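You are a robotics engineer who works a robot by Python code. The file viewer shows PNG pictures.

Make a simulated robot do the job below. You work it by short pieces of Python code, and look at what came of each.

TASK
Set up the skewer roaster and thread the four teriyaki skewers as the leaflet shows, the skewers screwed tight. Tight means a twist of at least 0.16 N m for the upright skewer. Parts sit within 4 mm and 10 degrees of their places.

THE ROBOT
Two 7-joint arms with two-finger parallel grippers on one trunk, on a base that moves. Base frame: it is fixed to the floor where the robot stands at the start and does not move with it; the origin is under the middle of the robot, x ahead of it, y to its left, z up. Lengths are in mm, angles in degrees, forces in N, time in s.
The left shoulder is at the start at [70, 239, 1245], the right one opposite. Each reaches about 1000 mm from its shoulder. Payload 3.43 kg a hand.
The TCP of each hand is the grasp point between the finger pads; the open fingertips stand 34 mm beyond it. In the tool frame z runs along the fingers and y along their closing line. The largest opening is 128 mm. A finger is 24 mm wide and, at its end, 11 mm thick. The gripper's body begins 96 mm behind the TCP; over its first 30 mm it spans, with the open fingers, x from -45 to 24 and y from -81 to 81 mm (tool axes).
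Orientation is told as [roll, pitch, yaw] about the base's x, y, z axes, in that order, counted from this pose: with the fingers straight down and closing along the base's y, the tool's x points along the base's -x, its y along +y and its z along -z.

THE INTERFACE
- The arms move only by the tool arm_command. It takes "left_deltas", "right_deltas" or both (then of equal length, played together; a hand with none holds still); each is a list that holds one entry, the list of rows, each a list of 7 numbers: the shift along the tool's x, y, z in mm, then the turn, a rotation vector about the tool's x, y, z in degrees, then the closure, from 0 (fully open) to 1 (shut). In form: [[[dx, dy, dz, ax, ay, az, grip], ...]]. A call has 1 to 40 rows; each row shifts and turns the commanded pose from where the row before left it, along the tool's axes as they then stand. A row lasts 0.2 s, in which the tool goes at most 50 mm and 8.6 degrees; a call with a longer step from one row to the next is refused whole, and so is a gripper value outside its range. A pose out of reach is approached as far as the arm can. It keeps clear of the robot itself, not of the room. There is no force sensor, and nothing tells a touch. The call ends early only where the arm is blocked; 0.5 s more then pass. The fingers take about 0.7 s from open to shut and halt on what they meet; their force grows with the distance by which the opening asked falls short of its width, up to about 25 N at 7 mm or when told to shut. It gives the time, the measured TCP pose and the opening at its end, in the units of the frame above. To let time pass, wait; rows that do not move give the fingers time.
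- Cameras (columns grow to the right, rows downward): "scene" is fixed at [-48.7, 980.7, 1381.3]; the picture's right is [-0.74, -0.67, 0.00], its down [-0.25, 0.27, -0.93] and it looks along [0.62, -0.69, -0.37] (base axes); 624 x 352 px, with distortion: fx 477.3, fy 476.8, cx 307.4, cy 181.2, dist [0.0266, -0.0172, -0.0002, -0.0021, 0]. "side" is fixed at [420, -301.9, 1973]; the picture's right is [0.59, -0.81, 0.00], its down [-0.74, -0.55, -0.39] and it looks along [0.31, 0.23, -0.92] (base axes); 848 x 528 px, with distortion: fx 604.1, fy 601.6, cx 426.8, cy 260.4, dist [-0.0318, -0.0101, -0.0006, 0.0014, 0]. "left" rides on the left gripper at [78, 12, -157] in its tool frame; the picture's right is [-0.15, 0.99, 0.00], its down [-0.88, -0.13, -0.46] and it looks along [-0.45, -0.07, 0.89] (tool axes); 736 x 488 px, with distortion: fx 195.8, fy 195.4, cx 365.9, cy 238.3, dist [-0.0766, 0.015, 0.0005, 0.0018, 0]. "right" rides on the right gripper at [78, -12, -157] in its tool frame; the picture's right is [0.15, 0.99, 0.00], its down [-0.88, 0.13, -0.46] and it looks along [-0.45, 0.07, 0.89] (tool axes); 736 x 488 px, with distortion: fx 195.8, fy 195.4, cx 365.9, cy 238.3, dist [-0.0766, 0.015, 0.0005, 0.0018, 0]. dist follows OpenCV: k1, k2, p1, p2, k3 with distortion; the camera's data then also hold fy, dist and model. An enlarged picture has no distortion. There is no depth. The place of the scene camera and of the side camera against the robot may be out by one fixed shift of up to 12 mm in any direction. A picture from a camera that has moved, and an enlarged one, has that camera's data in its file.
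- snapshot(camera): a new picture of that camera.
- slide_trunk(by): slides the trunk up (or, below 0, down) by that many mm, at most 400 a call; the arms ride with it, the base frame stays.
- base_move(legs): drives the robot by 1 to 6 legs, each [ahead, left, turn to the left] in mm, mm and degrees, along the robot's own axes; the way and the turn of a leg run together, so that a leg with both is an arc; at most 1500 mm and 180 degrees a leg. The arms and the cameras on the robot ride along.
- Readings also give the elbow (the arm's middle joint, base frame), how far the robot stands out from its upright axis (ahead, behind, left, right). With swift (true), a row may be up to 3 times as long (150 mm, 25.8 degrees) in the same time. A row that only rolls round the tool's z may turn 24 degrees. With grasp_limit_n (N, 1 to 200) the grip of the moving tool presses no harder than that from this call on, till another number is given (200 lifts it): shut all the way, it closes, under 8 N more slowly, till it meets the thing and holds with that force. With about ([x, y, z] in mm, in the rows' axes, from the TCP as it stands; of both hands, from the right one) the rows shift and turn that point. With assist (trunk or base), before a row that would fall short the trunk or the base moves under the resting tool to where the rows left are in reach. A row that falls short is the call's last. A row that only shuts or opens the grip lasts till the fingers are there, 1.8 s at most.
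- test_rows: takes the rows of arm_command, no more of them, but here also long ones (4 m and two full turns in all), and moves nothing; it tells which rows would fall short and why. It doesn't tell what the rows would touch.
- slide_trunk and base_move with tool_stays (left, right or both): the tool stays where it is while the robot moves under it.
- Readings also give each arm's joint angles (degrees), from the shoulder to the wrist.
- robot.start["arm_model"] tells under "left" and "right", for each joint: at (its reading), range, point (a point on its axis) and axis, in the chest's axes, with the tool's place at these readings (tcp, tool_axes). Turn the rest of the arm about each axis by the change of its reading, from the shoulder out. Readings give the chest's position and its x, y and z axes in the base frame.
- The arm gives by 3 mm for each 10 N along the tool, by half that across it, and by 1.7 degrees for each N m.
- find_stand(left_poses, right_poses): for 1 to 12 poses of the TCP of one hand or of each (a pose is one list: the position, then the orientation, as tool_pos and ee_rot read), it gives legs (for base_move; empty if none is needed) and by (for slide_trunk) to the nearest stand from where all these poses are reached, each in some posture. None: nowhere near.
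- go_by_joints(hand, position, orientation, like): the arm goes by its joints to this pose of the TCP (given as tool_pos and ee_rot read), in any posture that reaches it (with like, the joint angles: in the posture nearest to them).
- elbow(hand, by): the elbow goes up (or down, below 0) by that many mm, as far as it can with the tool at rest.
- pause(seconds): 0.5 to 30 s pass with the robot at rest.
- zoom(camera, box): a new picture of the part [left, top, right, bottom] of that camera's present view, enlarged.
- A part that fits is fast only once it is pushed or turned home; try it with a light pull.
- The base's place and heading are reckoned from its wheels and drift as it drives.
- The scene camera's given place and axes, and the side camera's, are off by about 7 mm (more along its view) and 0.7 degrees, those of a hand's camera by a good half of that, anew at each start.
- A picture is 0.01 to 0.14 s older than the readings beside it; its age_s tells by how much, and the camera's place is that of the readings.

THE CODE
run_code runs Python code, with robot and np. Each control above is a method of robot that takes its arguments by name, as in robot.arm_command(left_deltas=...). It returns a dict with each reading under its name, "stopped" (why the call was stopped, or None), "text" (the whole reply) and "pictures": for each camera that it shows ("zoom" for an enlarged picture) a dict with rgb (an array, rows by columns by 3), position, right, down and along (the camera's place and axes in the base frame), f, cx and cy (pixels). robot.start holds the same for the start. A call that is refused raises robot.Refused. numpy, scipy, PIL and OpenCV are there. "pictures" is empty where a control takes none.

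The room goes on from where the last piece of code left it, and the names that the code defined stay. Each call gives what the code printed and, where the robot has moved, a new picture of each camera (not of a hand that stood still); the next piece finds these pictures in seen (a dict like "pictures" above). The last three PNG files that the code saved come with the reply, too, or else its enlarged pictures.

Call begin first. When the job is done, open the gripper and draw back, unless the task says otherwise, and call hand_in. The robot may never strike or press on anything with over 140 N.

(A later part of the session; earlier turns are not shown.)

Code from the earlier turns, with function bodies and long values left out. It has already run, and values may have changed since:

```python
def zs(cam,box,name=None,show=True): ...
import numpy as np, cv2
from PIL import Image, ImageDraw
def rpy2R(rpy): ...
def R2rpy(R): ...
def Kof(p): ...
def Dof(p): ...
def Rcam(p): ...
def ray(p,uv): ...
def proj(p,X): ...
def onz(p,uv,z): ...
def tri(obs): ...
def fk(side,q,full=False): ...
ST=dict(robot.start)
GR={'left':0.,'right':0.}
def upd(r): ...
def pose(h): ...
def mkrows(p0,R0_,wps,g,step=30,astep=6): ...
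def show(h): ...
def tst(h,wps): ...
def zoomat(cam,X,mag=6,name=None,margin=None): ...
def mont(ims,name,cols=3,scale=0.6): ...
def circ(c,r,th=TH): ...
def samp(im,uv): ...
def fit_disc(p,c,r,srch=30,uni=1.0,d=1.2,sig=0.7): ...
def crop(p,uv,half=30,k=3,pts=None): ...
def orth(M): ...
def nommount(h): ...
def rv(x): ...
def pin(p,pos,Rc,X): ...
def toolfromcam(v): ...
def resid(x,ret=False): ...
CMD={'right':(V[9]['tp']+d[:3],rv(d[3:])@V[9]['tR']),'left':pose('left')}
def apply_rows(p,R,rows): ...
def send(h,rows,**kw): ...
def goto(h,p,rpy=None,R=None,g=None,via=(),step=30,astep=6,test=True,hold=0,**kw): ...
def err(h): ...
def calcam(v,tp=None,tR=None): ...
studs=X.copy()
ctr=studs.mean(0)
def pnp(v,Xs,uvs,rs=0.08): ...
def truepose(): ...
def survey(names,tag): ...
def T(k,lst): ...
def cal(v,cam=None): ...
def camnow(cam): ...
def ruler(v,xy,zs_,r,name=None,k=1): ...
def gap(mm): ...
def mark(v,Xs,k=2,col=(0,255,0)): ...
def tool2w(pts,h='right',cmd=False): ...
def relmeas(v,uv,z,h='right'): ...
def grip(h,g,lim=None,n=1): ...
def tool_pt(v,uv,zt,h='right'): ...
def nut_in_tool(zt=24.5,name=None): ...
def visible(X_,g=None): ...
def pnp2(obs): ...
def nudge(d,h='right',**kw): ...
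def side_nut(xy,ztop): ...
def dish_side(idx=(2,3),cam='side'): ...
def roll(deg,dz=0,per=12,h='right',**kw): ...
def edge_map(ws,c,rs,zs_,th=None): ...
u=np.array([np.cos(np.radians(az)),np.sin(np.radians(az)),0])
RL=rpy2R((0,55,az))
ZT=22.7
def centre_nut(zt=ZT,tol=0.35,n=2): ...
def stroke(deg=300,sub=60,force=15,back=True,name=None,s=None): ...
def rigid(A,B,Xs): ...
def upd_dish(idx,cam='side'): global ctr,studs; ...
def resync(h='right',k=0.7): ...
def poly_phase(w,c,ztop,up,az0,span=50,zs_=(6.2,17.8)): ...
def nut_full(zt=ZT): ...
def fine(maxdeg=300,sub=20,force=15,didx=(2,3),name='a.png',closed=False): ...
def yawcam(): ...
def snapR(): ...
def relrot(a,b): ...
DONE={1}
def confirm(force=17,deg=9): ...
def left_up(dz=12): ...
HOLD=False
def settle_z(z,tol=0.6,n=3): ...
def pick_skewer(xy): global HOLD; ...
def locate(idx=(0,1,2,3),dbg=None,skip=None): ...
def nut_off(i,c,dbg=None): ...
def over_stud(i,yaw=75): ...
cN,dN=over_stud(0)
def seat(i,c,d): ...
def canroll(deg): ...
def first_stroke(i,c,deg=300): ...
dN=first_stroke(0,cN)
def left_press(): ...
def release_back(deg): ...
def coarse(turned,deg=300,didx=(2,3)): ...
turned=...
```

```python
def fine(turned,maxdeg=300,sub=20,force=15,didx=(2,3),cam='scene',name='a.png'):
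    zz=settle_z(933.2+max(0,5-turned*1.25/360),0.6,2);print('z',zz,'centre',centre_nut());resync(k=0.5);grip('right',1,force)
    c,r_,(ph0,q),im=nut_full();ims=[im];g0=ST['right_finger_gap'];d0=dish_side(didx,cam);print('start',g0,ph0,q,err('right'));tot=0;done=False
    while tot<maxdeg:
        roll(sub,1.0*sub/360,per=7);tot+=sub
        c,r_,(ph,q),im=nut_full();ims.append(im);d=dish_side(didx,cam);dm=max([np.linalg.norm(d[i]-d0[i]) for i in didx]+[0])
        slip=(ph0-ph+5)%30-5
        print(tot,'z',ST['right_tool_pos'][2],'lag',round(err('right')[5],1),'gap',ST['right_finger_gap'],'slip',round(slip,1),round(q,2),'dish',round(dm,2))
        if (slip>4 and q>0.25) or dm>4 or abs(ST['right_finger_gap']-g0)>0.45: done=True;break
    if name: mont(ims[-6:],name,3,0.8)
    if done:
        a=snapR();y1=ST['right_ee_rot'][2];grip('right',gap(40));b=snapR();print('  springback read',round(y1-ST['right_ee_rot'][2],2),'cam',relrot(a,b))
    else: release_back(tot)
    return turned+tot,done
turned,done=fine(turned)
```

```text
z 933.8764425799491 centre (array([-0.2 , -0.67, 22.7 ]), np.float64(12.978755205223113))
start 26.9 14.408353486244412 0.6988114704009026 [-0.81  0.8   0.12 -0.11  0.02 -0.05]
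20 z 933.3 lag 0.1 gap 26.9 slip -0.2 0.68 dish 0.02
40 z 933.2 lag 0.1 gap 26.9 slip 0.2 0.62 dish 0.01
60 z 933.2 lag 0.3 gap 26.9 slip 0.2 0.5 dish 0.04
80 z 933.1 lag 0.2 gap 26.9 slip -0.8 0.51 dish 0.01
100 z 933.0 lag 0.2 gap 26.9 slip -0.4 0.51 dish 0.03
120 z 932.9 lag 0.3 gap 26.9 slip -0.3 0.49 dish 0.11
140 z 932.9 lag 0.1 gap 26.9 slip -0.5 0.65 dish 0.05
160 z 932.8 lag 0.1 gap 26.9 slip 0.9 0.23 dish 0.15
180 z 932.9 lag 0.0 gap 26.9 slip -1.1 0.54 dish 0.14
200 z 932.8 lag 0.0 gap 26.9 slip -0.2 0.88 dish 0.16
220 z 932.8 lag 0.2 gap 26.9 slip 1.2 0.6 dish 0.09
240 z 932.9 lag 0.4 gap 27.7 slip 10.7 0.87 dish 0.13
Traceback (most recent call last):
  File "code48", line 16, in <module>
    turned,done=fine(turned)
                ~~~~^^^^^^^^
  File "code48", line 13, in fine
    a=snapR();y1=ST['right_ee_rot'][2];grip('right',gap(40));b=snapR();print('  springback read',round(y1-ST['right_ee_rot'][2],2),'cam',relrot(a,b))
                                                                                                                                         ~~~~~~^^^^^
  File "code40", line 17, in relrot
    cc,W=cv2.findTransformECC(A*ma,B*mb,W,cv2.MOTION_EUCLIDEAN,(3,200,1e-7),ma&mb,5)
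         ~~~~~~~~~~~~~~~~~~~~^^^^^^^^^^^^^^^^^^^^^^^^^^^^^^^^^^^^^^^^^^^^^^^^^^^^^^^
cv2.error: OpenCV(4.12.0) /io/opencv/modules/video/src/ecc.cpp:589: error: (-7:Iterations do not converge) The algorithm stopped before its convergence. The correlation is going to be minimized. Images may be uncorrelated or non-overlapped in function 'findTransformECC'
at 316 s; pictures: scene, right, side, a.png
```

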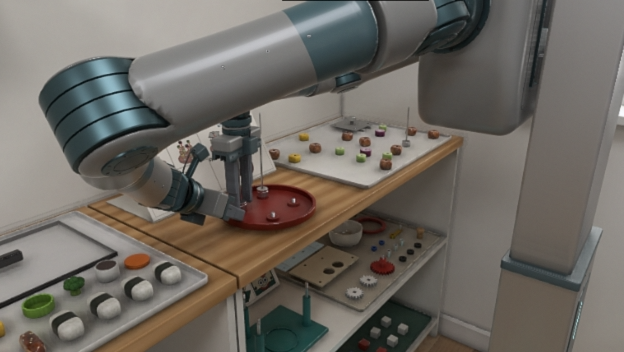

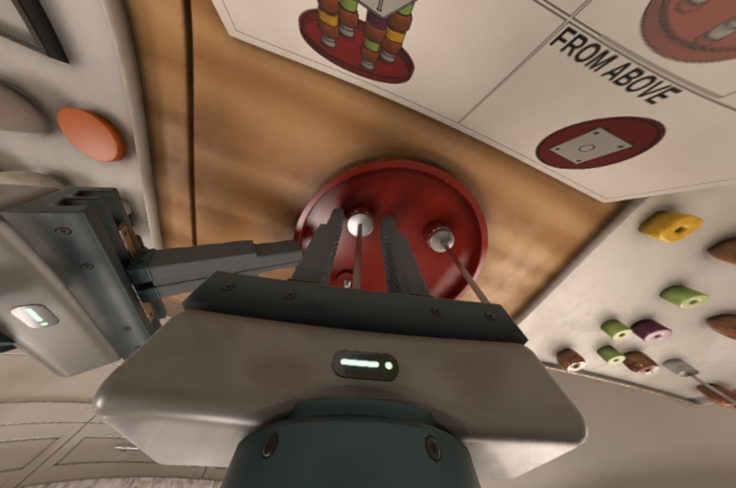

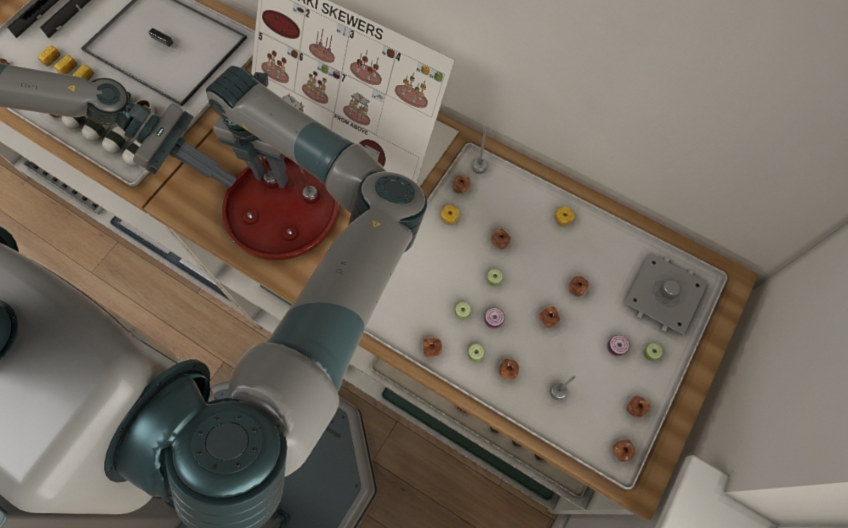

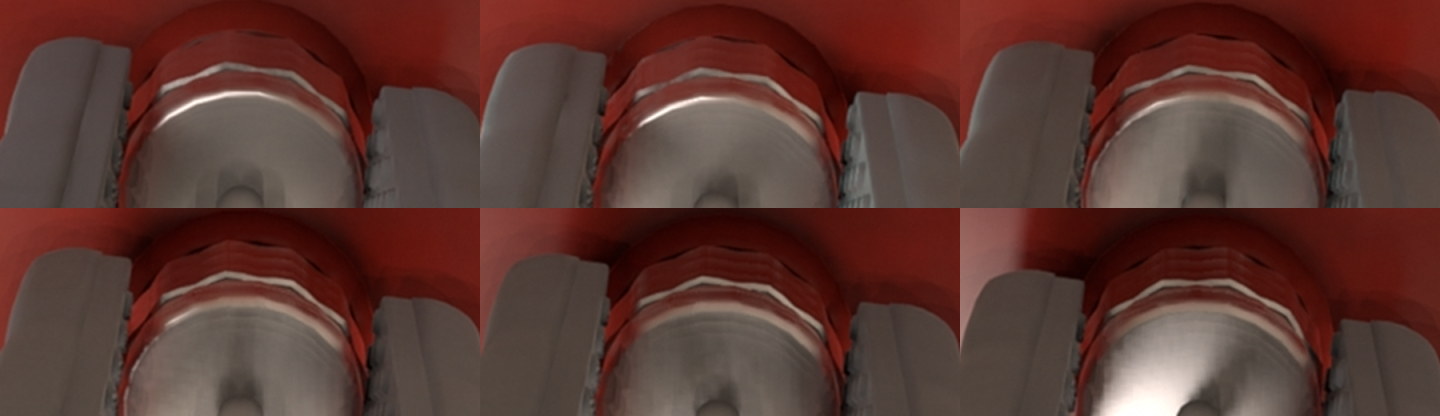

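```python
def relrot(a,b):
    try:
        sift=cv2.SIFT_create(contrastThreshold=0.01);pts=[]
        ga,gb=[cv2.cvtColor(p['rgb'],cv2.COLOR_RGB2GRAY) for p in(a,b)]
        w=calcam(a,np.zeros(3),np.eye(3));m=np.full(ga.shape,255,np.uint8)
        poly=pin(w,w['position'],Rcam(w),np.array([[20,-45,40],[20,45,40],[30,95,-90],[-60,95,-90],[-60,-95,-90],[30,-95,-90.]]));cv2.fillPoly(m,[poly.astype(np.int32)],0)
        p0=cv2.goodFeaturesToTrack(ga,300,0.01,6,mask=m);p1,st,e=cv2.calcOpticalFlowPyrLK(ga,gb,p0,None,winSize=(21,21),maxLevel=3)
        ok=st.ravel()==1;A=np.array([onz(w,q,50)[:2] for q in p0[ok,0]]);B=np.array([onz(w,q,50)[:2] for q in p1[ok,0]])
        k=np.linalg.norm(A,axis=1)<220
        M,inl=cv2.estimateAffinePartial2D(A[k],B[k],ransacReprojThreshold=0.5)
        return round(float(np.degrees(np.arctan2(M[1,0],M[0,0]))),2),int(inl.sum())
    except Exception as ex: return float('nan'),0
def confirm(force=17,deg=7.5):
    c,r_,(ph,q),im=nut_full();roll((ph-15+15)%30-15,0,per=7);resync(k=0.6)
    settle_z(933.2,0.6,2);print('centre',centre_nut(),ST['right_tool_pos'])
    ph0=nut_full()[2][0];grip('right',1,force);y0=err('right')[5];g0=ST['right_finger_gap']
    for k in range(3):
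        roll(deg/3,0,per=3);print('  lag',round(err('right')[5]-y0,2),'gap',g0,ST['right_finger_gap'],'slip',round((ph0-nut_full()[2][0]+5)%30-5,1))
    a=snapR();y1=ST['right_ee_rot'][2];grip('right',gap(40));b=snapR();rr=relrot(a,b)
    print('  springback read',round(y1-ST['right_ee_rot'][2],2),'cam',rr,'-> N m',round(abs(rr[0])/1.7,2),'nut turned',round(deg-(ph0-nut_full()[2][0]+5)%30+5,1))
def finish(i):
    global HOLD
    resync();p=CMD['right'][0];goto('right',(p[0],p[1],1085),step=15);left_up();HOLD=False;DONE.add(i)
confirm();finish(0);upd_dish((2,3))
s=studs[0];v=zoomat('side',s+[0,0,10],12);ruler(v,s[:2],[909.2,891.2],[12.7,14.2],'a.png',1);
```

```text
centre (array([ 0.95,  0.09, 22.7 ]), np.float64(13.119539656592531)) [752.0, 321.4, 933.8]
  lag 0.2 gap 26.8 26.8 slip 2.1
  lag 0.6 gap 26.8 26.8 slip 3.1
  lag 0.3 gap 26.8 26.9 slip 5.2
  springback read 0.4 cam (-0.37, 100) -> N m 0.22 nut turned 2.0
left [687.4, 395.8, 939.1]
dish moved [0.18 0.45 0.  ] total turn -0.76 res 0.02
at 325 s; pictures: scene, right, left, side, a.png
```

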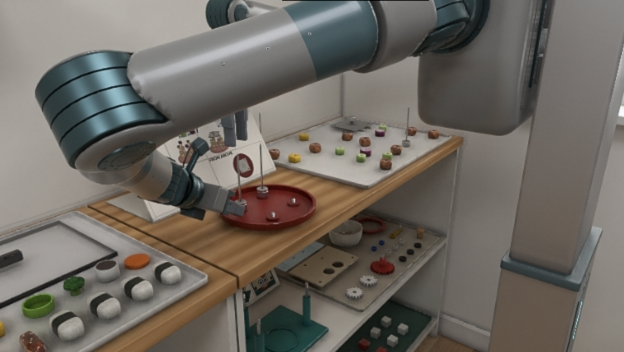

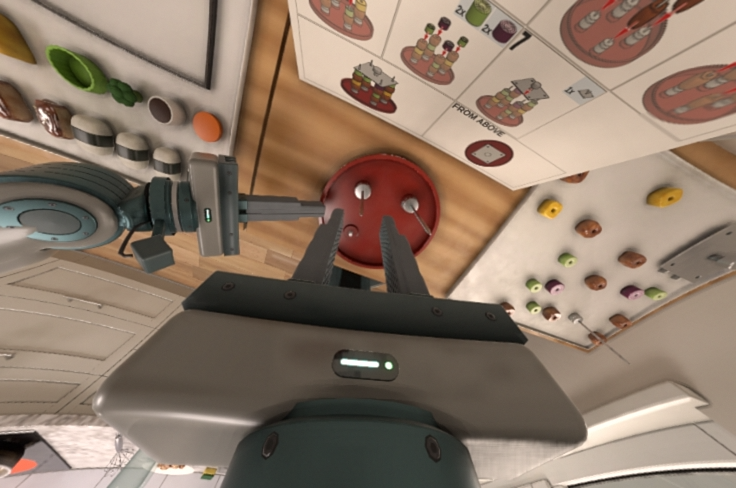

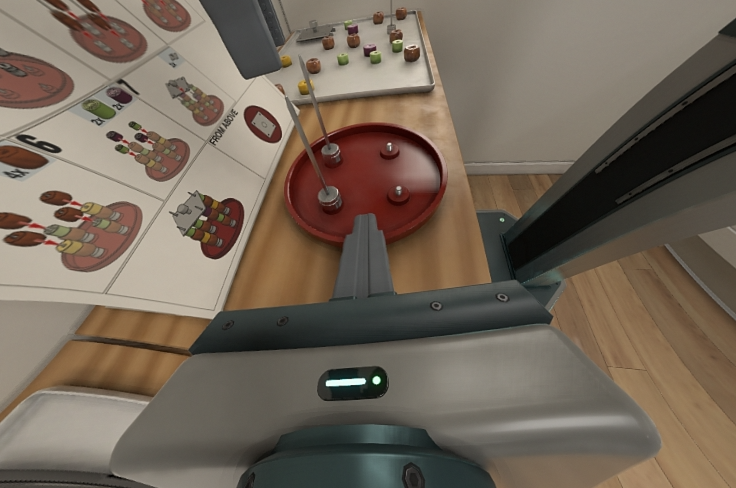

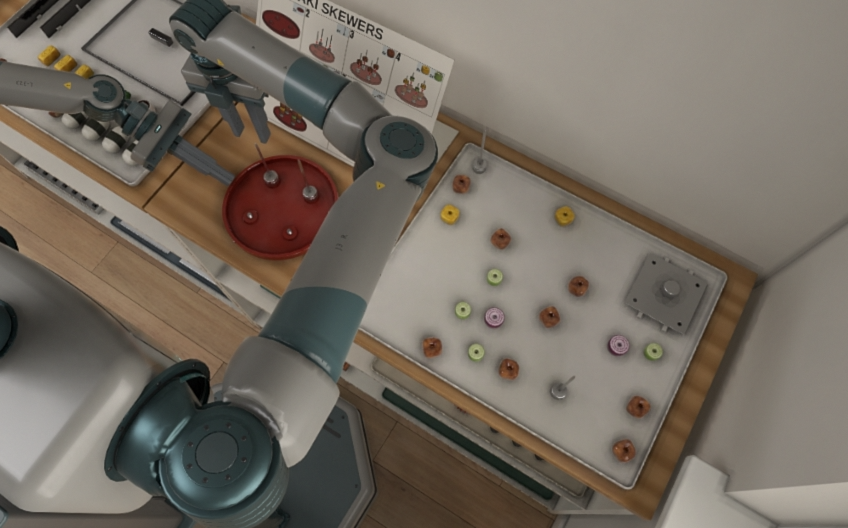

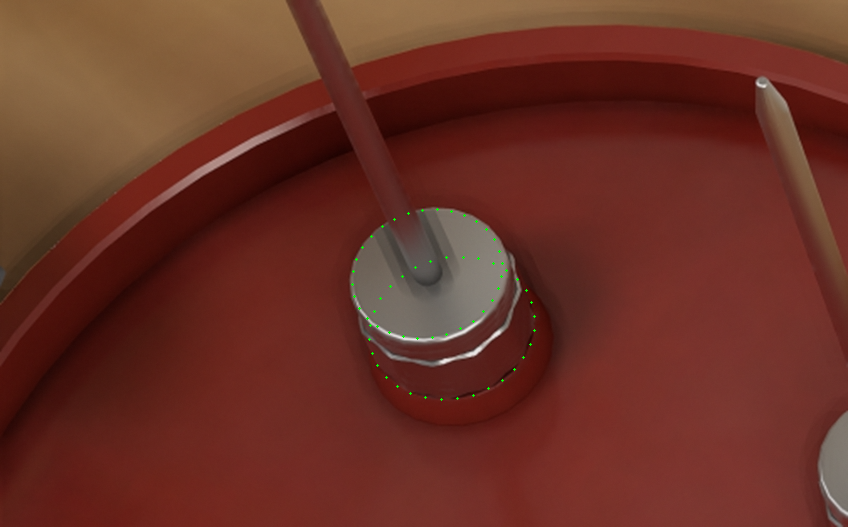

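```python
resync()
goto('right',(850,-50,1085),(0,0,-60),via=[((750,130,1085),rpy2R((0,0,-120)))],step=25,astep=8)
goto('right',(1000,-40,1085),(0,0,25),step=20,astep=8);resync();show('right')
v=zs('right',[380,120,736,356],'a.png');v['cam']='right';v['tp'],v['tR']=pose('right');vA=v
goto('right',(1027.7,-5.5,1080),step=8);show('right');print(err('right'))
v=zoomat('right',[1027.7,-4.7,960]);ruler(v,(1027.7,-4.7),[901,1017.5],[12.9,1.5],'b.png');
v=zoomat('side',[1027.7,20,1150],4,'c.png')
```

```text
right [998.9, -38.0, 1085.6] [-0.2, 0.1, 25.2] gap 40.2 q [86.1, 27.4, -85.8, 70.6, -94.3, 91.2, -157.9] elb [741.4, -262.8, 1319.9] chest [254.9, 110.6, 1346.3] t 332.2
right [1028.6, -4.9, 1081.2] [-0.2, 0.1, 25.1] gap 40.2 q [86.2, 20.4, -86.0, 59.5, -94.7, 90.5, -161.8] elb [758.7, -212.1, 1319.4] chest [255.1, 111.0, 1346.3] t 333.9
[ 0.9   0.6   1.2  -0.07  0.   -0.04]
at 334 s; pictures: scene, right, side, a.png, b.png, c.png
```

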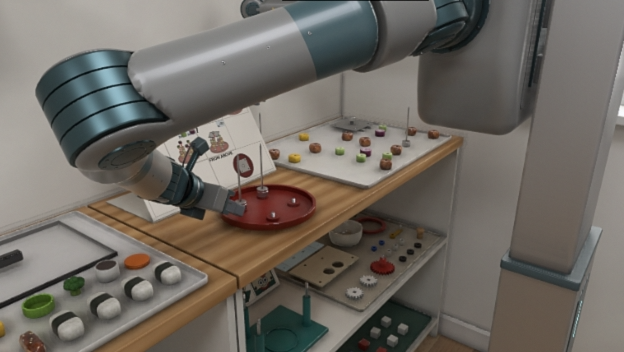

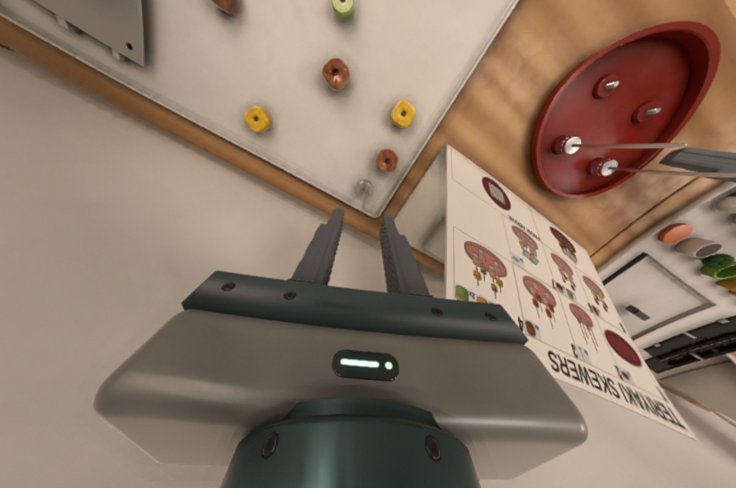

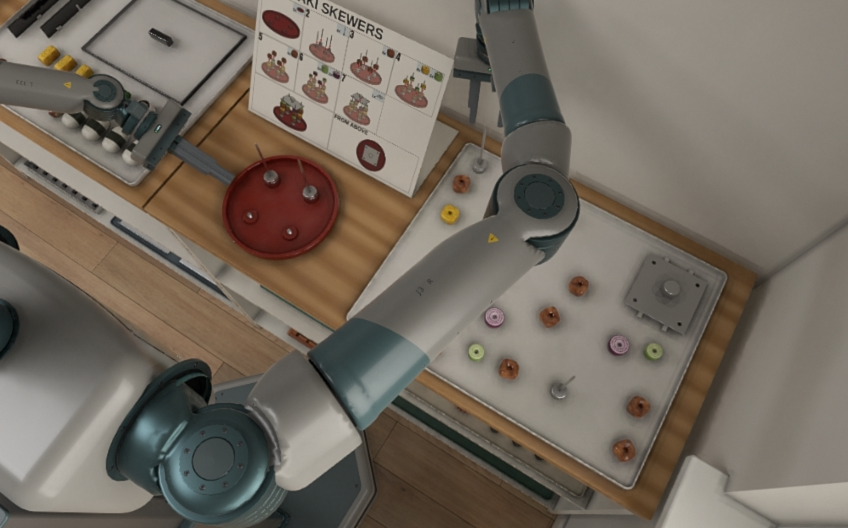

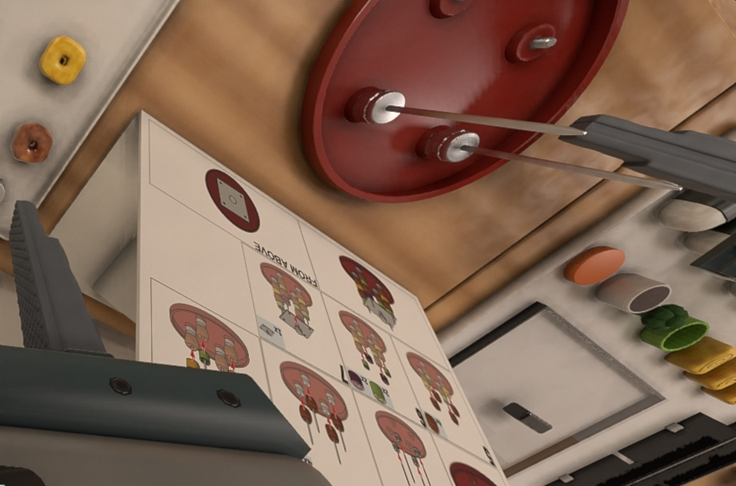

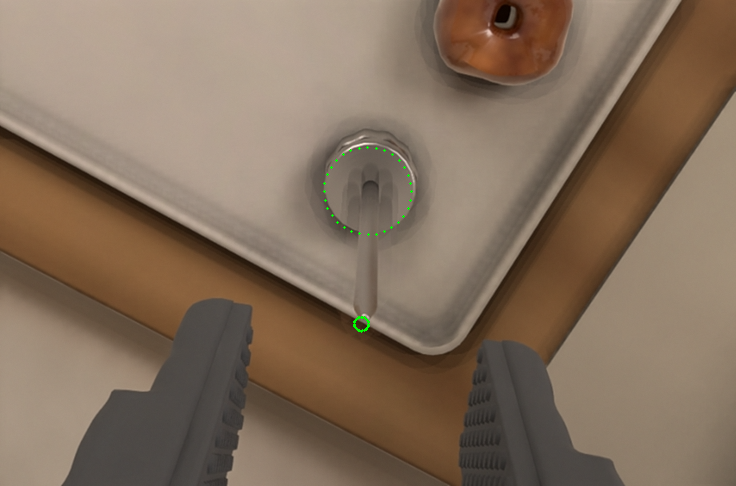

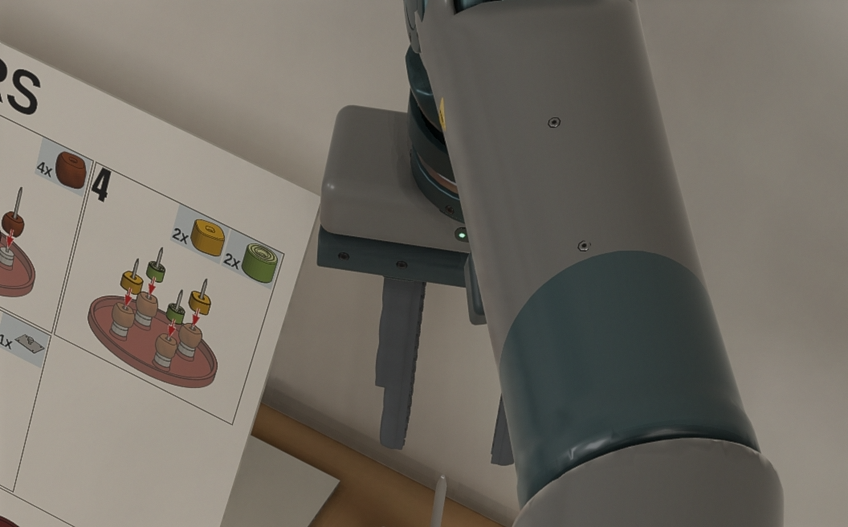

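```python
def plane(w,a,b):
    o,d1=ray(w,a);_,d2=ray(w,b);n=np.cross(d1,d2);return n/np.linalg.norm(n),o
n1,o1=plane(cal(vA),(142,111),(136,358));w=cal(v);n2,o2=plane(w,(320,197),(220,526))
for z in(885,1020,1080,1144):
    print(z,np.linalg.solve(np.array([n1,n2,[0,0,1]]),[n1@o1,n2@o2,z]))
cs=tool2w([[20,64,-96],[-20,64,-96],[20,64,-150],[-20,64,-150],[20,-64,-96],[-20,-64,-96]]);print(cs)
Image.fromarray(mark(v,cs,1)).save('a.png')
```

```text
885 [884.33  65.71 885.  ]
1020 [ 966.6    73.77 1020.  ]
1080 [1003.16   77.36 1080.  ]
1144 [1042.16   81.18 1144.  ]
[[ 983.35   44.95 1177.01]
 [1019.57   61.91 1176.94]
 [ 983.35   45.16 1231.01]
 [1019.58   62.13 1230.94]
 [1037.65  -70.97 1177.46]
 [1073.87  -54.   1177.39]]
at 334 s; pictures: a.png
```

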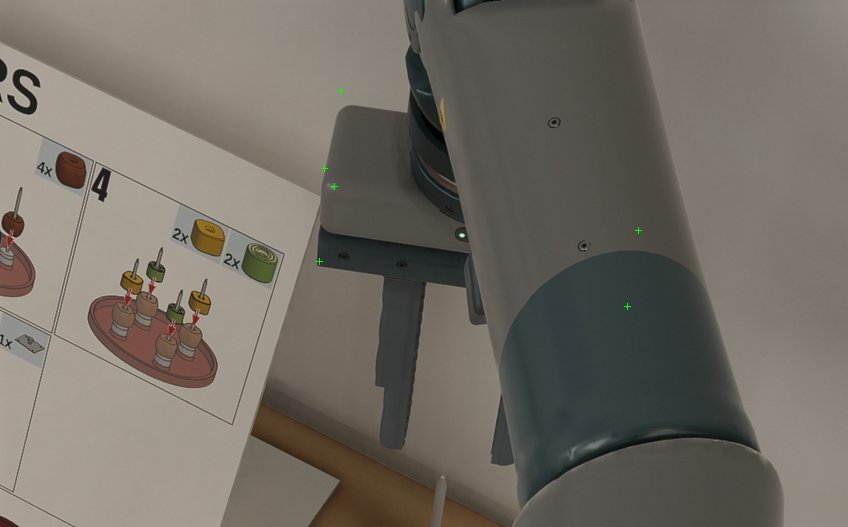

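```python
def pick_skewer(xy,lo=-15):
    global HOLD
    resync();goto('right',(*xy,945),step=10,g=gap(40));resync(k=0.5)
    zt=ST['right_tool_pos'][2]-901;c,r_,(ph,q),im=nut_full(zt);print('pre',c,r_,ph,q)
    if np.hypot(*c[:2])>4 or abs(r_-13)>0.5: raise RuntimeError('nut not found')
    p=CMD['right'][0]+CMD['right'][1]@[c[0],c[1],0];p[2]=925
    goto('right',p,R=CMD['right'][1]@rv([0,0,(ph-15-lo)%30+lo]),step=5)
    print('z',settle_z(924.2));print('centre',centre_nut(n=3),nut_full()[2])
    grip('right',1,15);HOLD=True;print('gap',ST['right_finger_gap'],ST['right_tool_pos'],nut_full()[:3]);resync(k=0.5)
    p=CMD['right'][0].copy();goto('right',(p[0],p[1],1085),via=[((p[0],p[1],940),None)],step=12);print('lifted',ST['right_finger_gap'],nut_in_tool(ZT,'a.png')[:3])
pick_skewer((1027.3,-4.9),lo=-4);show('right')
```

```text
pre [ 1.33 -0.63 43.4 ] 13.023614762051073 15.871793215855584 0.23613562022309995
z 924.5777504491635
centre (array([ 0.1 ,  0.27, 22.7 ]), np.float64(13.002271255126093)) (np.float64(17.584042882523384), np.float64(0.034137773097595))
gap 27.1 [1025.2, -7.8, 925.8] (array([ 0.52, -0.24, 22.7 ]), np.float64(13.035048692196641), (np.float64(15.62241248317991), np.float64(0.08519685042652646)))
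lifted 27.1 (array([ 0.62, -0.09, 22.7 ]), np.float64(12.915139622845444), np.float64(6.3720703125))
right [1024.8, -7.0, 1084.7] [-0.2, -0.1, 24.2] gap 27.1 q [86.5, 21.4, -86.3, 61.5, -94.4, 90.3, -160.0] elb [756.8, -217.6, 1322.3] chest [255.0, 110.7, 1346.3] t 345.4
at 345 s; pictures: scene, right, side, a.png
```

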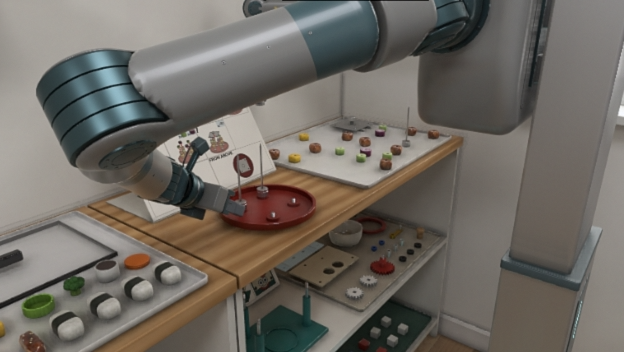

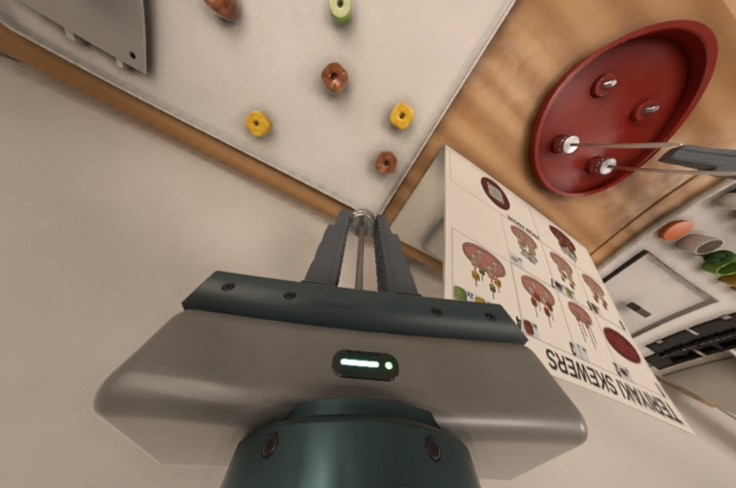

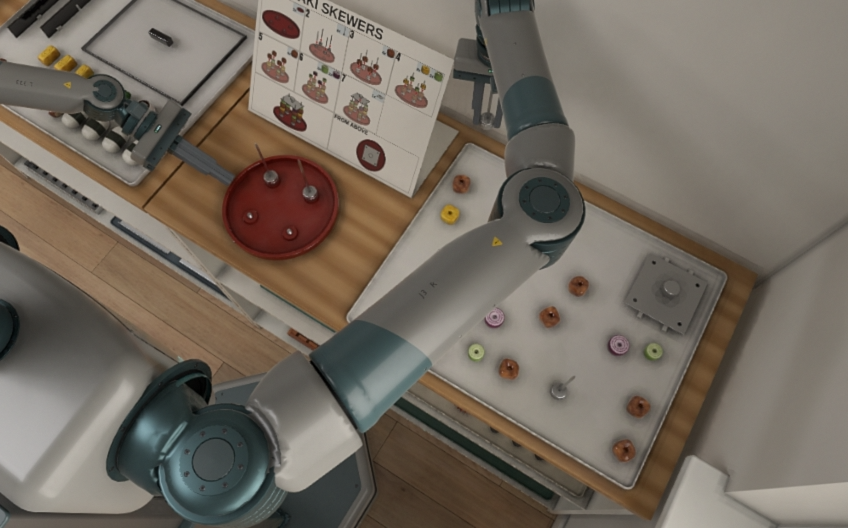

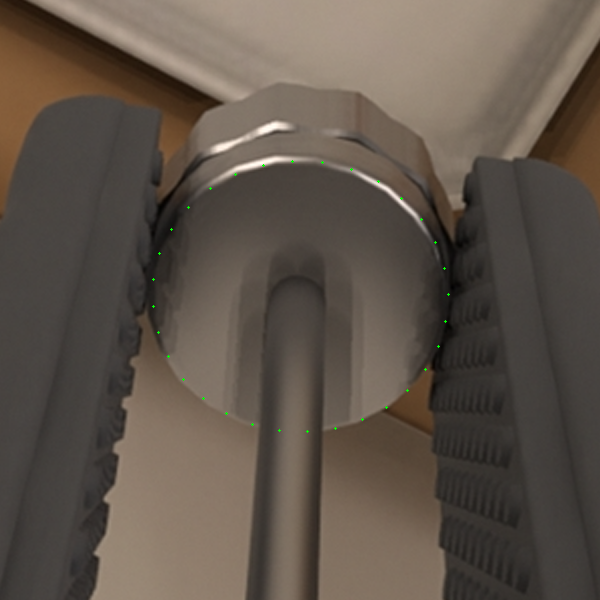

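```python
def dish_side(idx=(2,3),cam='side'):
    out={}
    for i in idx:
        X_=studs[i].copy();r0=2.8;kw=dict(srch=12)
        if i in DONE: X_[2]=909.0;r0=13;kw=dict(srch=6,uni=0)
        v=zoomat(cam,X_,6);w=cal(v);uv,r_,s_,pts=fit_disc(w,X_,r0,**kw);out[i]=onz(w,uv,X_[2])-X_
    return out
goto('right',(740,130,1085),(0,0,50),via=[((940,-60,1085),rpy2R((0,0,24))),((820,-40,1085),rpy2R((0,0,30)))],step=20)
print(dish_side((0,1,2,3),'scene'))
cN,dN=over_stud(3,yaw=90);print(canroll(300))
```

```text
{0: array([ 0.53, -0.84,  0.  ]), 1: array([ 0.64, -0.68,  0.  ]), 2: array([-0.34, -0.1 ,  0.  ]), 3: array([-0.08, -0.43,  0.  ])}
right [660.6, 303.7, 949.0] [0.1, -0.3, 90.1] gap 27.1 q [74.9, -4.9, -99.7, 98.0, -106.2, 83.6, -160.8] elb [737.5, -25.7, 1230.0] chest [253.6, 111.4, 1346.3] t 356.1
  bottom-stud [-2.66  2.03  6.26] true-cmd [-1.39  1.56  0.21] n 3 0.71
  bottom-stud [ 0.28 -0.54  2.69] true-cmd [-0.77  0.92 -0.16] n 3 0.97
  bottom-stud [ 0.49 -0.61  2.64] true-cmd [-0.42  0.49 -0.05] n 3 0.98
  bottom-stud [0.4  0.5  2.28] true-cmd [-0.08  1.1  -0.29] n 2 0.69
every row is in reach
at 358 s; pictures: scene, right, side, a.png, b.png
```

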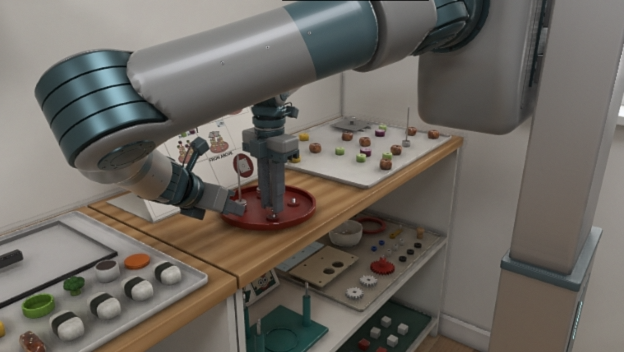

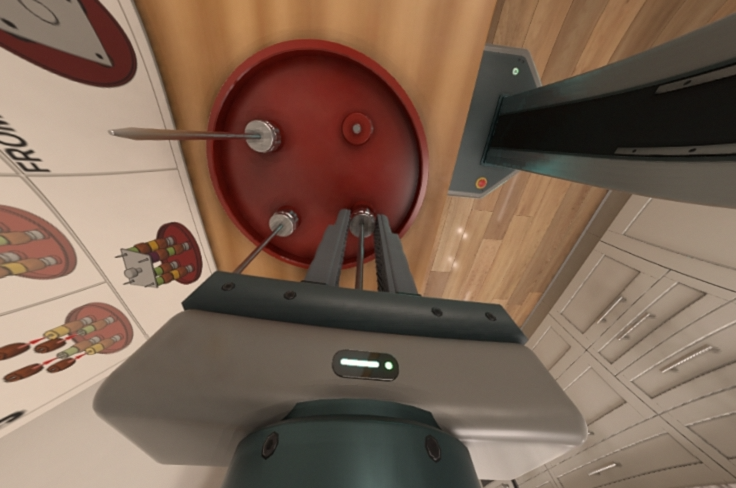

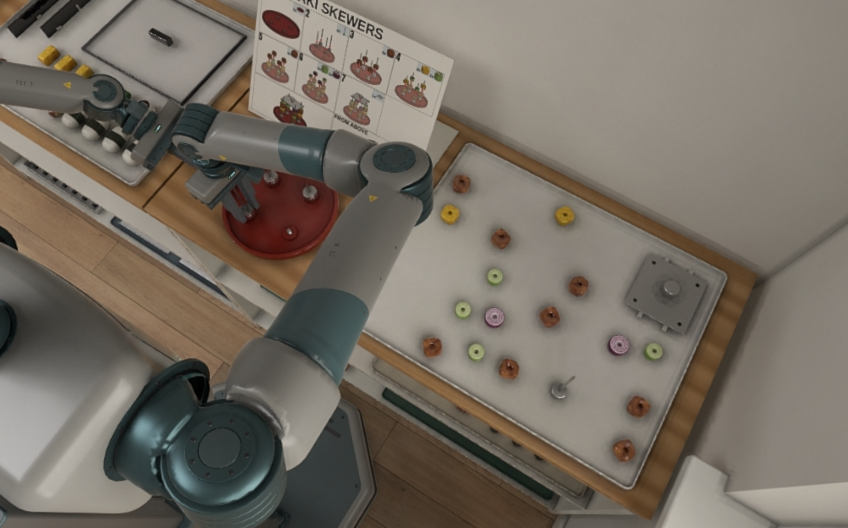

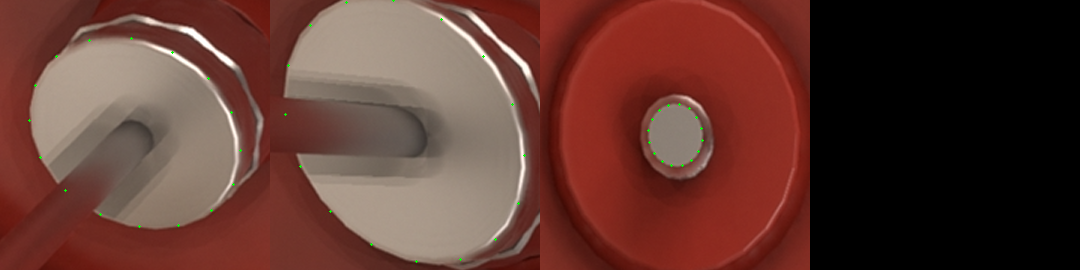

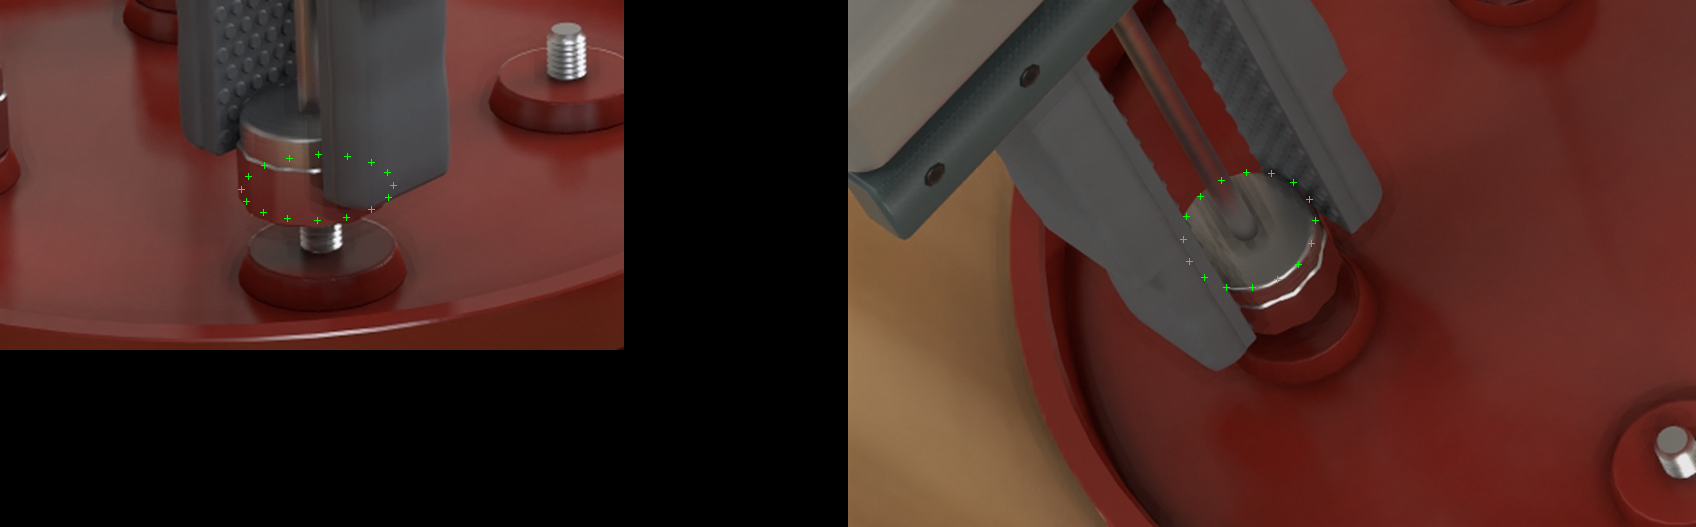

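```python
dN=seat(3,cN,dN);dN=first_stroke(3,cN)
a=zoomat('scene',studs[3]+[0,0,70],3);b=zoomat('scene',studs[3]+[0,0,5],12);mont([a['rgb'],b['rgb']],'a.png',2,1)
```

```text
bottom-stud [-0.25  0.62  2.79] true-cmd [-0.38  1.65  0.04] n 2 0.18
  bottom-stud [-0.07 -0.67 -3.12] true-cmd [-0.35  0.73 -0.09] n 3 0.98
  bottom-stud [-0.04 -0.65 -3.26] true-cmd [-0.31  0.75  0.77] n 3 1.07
  bottom-stud [-0.1  -0.62 -3.18] true-cmd [-0.38  0.79  1.86] n 3 0.36
  bottom-stud [-0.03 -0.6  -3.26] true-cmd [-0.32  0.79  2.77] n 3 0.3
  bottom-stud [-0.08 -0.66 -3.15] true-cmd [-0.37  0.73  3.88] n 3 0.89
  bottom-stud [-0.07 -0.55 -3.34] true-cmd [-0.36  0.85  4.7 ] n 3 0.35
  bottom-stud [-0.1  -0.28 -4.84] true-cmd [-0.4   1.09  4.2 ] n 3 0.9
  bottom-stud [ 0.27 -0.16 -5.81] true-cmd [0.33 1.14 4.33] n 1 0.1
   J [68.9, -4.2, -95.0, 97.0, -111.6, 89.5, -103.7] elb [724.6, -29.6, 1192.4]
  bottom-stud [-0.82 -1.59 -4.65] true-cmd [-0.4  -0.78  5.71] n 0 0
   J [61.5, -4.0, -87.1, 96.9, -118.0, 97.8, -47.8] elb [707.6, -31.1, 1145.7]
  bottom-stud [-0.21  0.08 -5.62] true-cmd [-0.02  0.47  4.95] n 1 0.13
   J [58.6, -4.3, -83.9, 96.9, -120.7, 101.0, 10.6] elb [696.8, -33.3, 1124.7]
  bottom-stud [-0.14 -0.36 -6.56] true-cmd [-0.42  0.05  4.21] n 3 0.91
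   J [58.6, -4.3, -83.9, 96.8, -120.6, 100.9, 70.4] elb [696.8, -33.3, 1124.7]
  bottom-stud [-0.11 -0.17 -6.63] true-cmd [-0.57  0.6   4.35] n 3 0.68
   J [58.3, -4.2, -83.7, 96.9, -121.0, 101.0, 130.4] elb [692.9, -33.7, 1124.9]
at 370 s; pictures: scene, right, side, a.png
```

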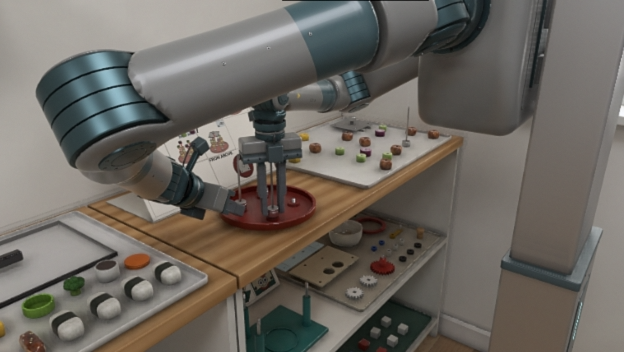

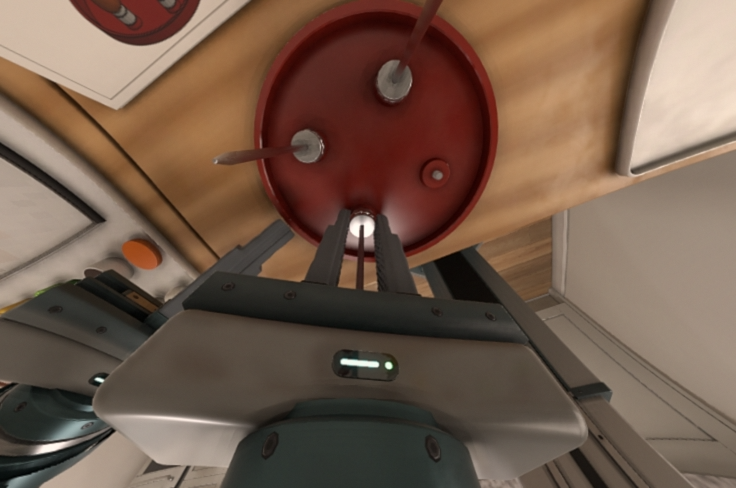

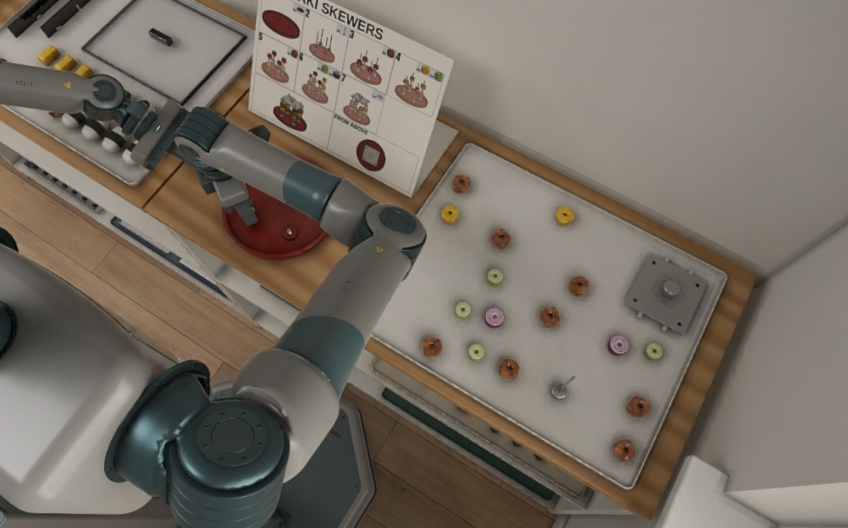

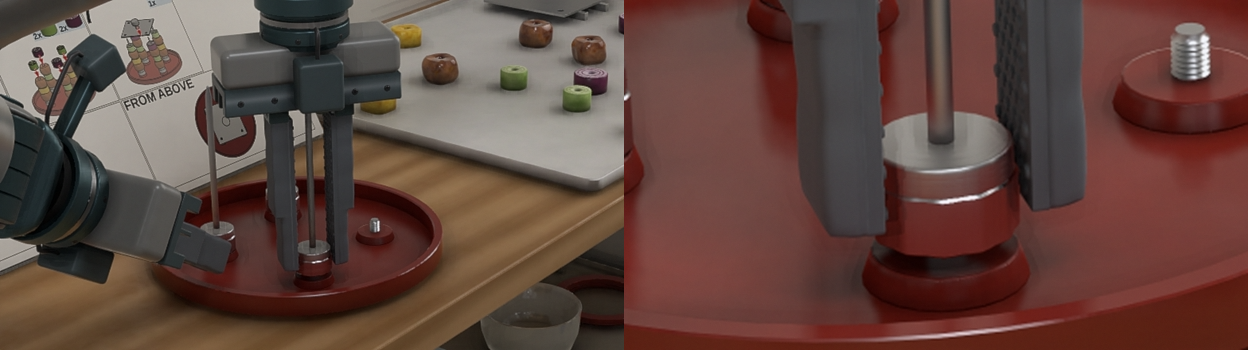

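```python
def coarse(turned,deg=300):
    z=933.4+max(0,5-turned*1.25/360);zz=settle_z(z,0.6,2);c,r_=centre_nut();resync(k=0.5)
    grip('right',1,15);g0=ST['right_finger_gap'];ph0=nut_full()[2][0];out=[]
    for k in range(3):
        roll(deg/3,1.1*deg/3/360);cc,r_,(ph,q),im=nut_full();out.append((ST['right_finger_gap'],round(float((ph0-ph+5)%30-5),1),ST['right_tool_pos'][2],round(float(err('right')[2]),1)))
    print('stroke at',turned,'z',round(zz,1),'c',c[:2],'g0',g0,'ph0',round(ph0,1),out)
    release_back(deg);return turned+deg
def align_flats(lo=-15):
    c,r_,(ph,q),im=nut_full();print('phase',ph,q)
    if q>0.25 and abs(ph-15)>2: roll((ph-15-lo)%30+lo,0,per=7)
nudge([0,0,4.0]);release_back(300);turned=300;align_flats(-8)
left_press()
for k in range(3):
    turned=coarse(turned)
print(dish_side((0,2),'scene'))
a=zoomat('scene',studs[3]+[0,0,5],12,'a.png')
```

```text
phase 13.34737972779069 0.9574883539075179
left [687.3, 399.3, 929.8] [-0.23  1.73  2.87 -0.15 -0.08 -0.02]
stroke at 300 z 936.2 c [-0.72 -0.18] g0 26.8 ph0 14.4 [(26.8, 0.6, 938.2, 1.1), (26.8, 0.6, 937.5, 0.7), (26.8, 0.1, 937.3, 0.8)]
stroke at 600 z 937.9 c [ 0.49 -0.34] g0 27.3 ph0 13.9 [(27.3, -0.6, 936.1, 0.9), (27.3, -1.9, 935.8, 0.9), (27.3, -0.4, 934.3, -0.3)]
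stroke at 900 z 934.4 c [0.42 0.49] g0 26.7 ph0 13.9 [(26.7, -0.9, 935.2, -0.2), (26.7, 0.1, 936.2, 1.1), (26.7, -0.5, 935.9, 1.1)]
{0: array([-0.5, -0.4,  0. ]), 2: array([ 0.21, -1.18,  0.  ])}
at 423 s; pictures: scene, right, left, side, a.png
```

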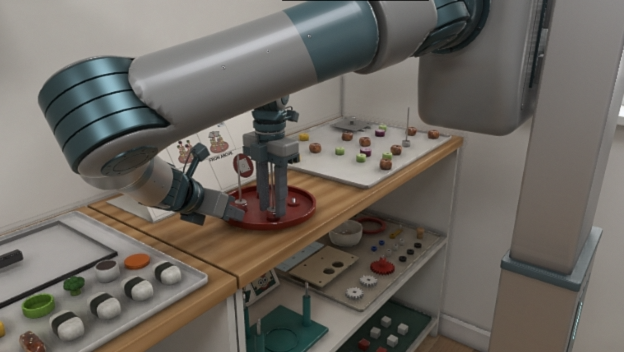

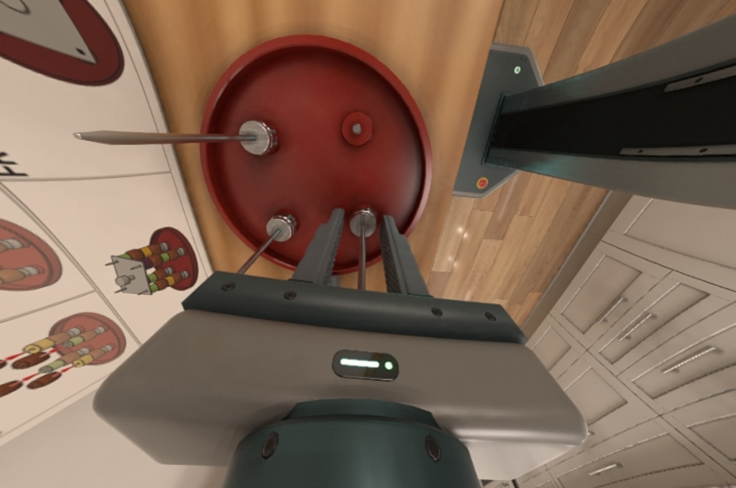

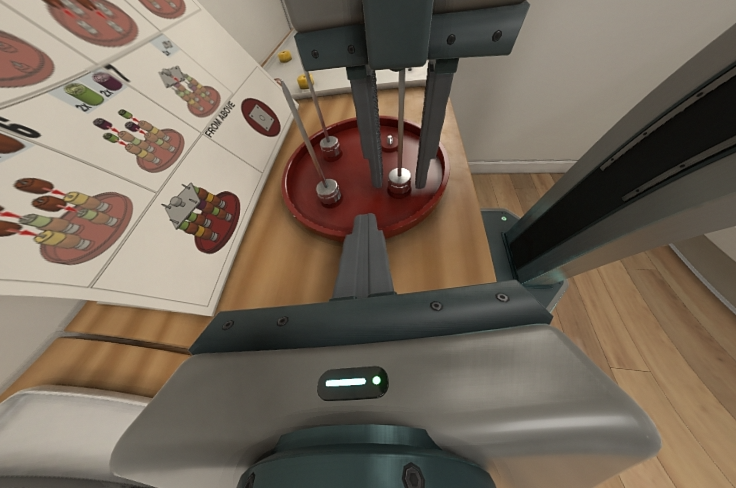

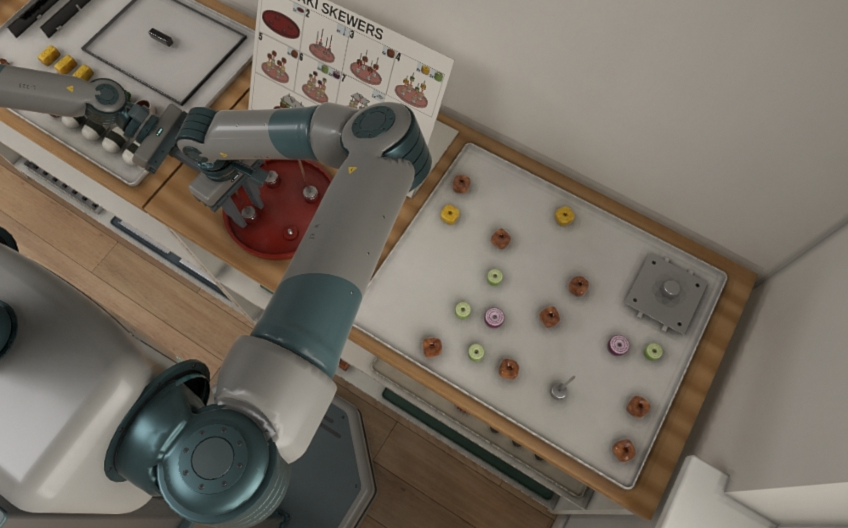

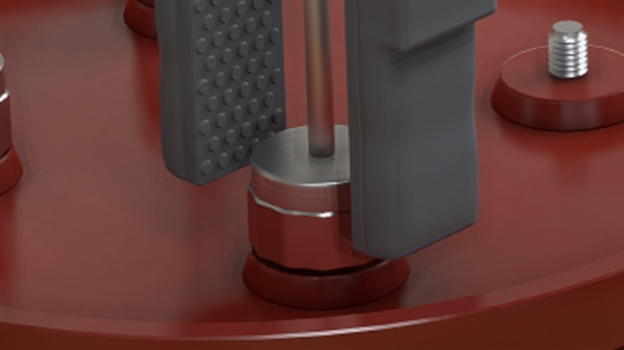

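```python
turned,done=fine(turned,didx=(2,))
if done: confirm(force=24)
print(turned,done)
```

```text
z 935.2091634318456 centre (array([-0.38,  0.2 , 22.7 ]), np.float64(12.890523862709845))
start 27.0 13.971218625616455 0.5406359848428813 [-0.75  0.24 -0.2  -0.02  0.06 -0.05]
20 z 933.0 lag 0.2 gap 27.0 slip -0.4 0.61 dish 0.01
40 z 933.0 lag 0.2 gap 27.0 slip -0.1 0.74 dish 0.07
60 z 933.6 lag 0.3 gap 27.0 slip -0.0 0.64 dish 0.14
80 z 933.6 lag 0.2 gap 27.0 slip 0.6 0.48 dish 0.01
100 z 933.6 lag 0.0 gap 27.0 slip -0.8 0.52 dish 0.02
120 z 932.8 lag 0.2 gap 27.0 slip -0.4 0.63 dish 0.02
140 z 932.8 lag 0.0 gap 27.0 slip -0.3 0.66 dish 0.04
160 z 932.8 lag 0.1 gap 27.0 slip 3.2 0.1 dish 0.03
180 z 932.7 lag -0.2 gap 27.0 slip -1.2 0.72 dish 0.05
200 z 933.6 lag 0.0 gap 27.0 slip -0.9 0.81 dish 0.08
220 z 933.6 lag 0.3 gap 27.0 slip 0.7 0.59 dish 0.02
240 z 934.3 lag 0.2 gap 27.6 slip 15.8 0.62 dish 0.11
  springback read 0.1 cam (-0.14, 66)
centre (array([-0.49,  0.71, 22.7 ]), np.float64(13.00607121280759)) [664.4, 302.9, 933.7]
  lag 0.4 gap 26.6 26.7 slip 2.7
  lag 0.8 gap 26.6 26.7 slip 3.6
  lag 0.8 gap 26.6 26.7 slip 2.9
  springback read 0.5 cam (-0.61, 67) -> N m 0.36 nut turned 4.0
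1440 True
at 446 s; pictures: scene, right, side, a.png
```

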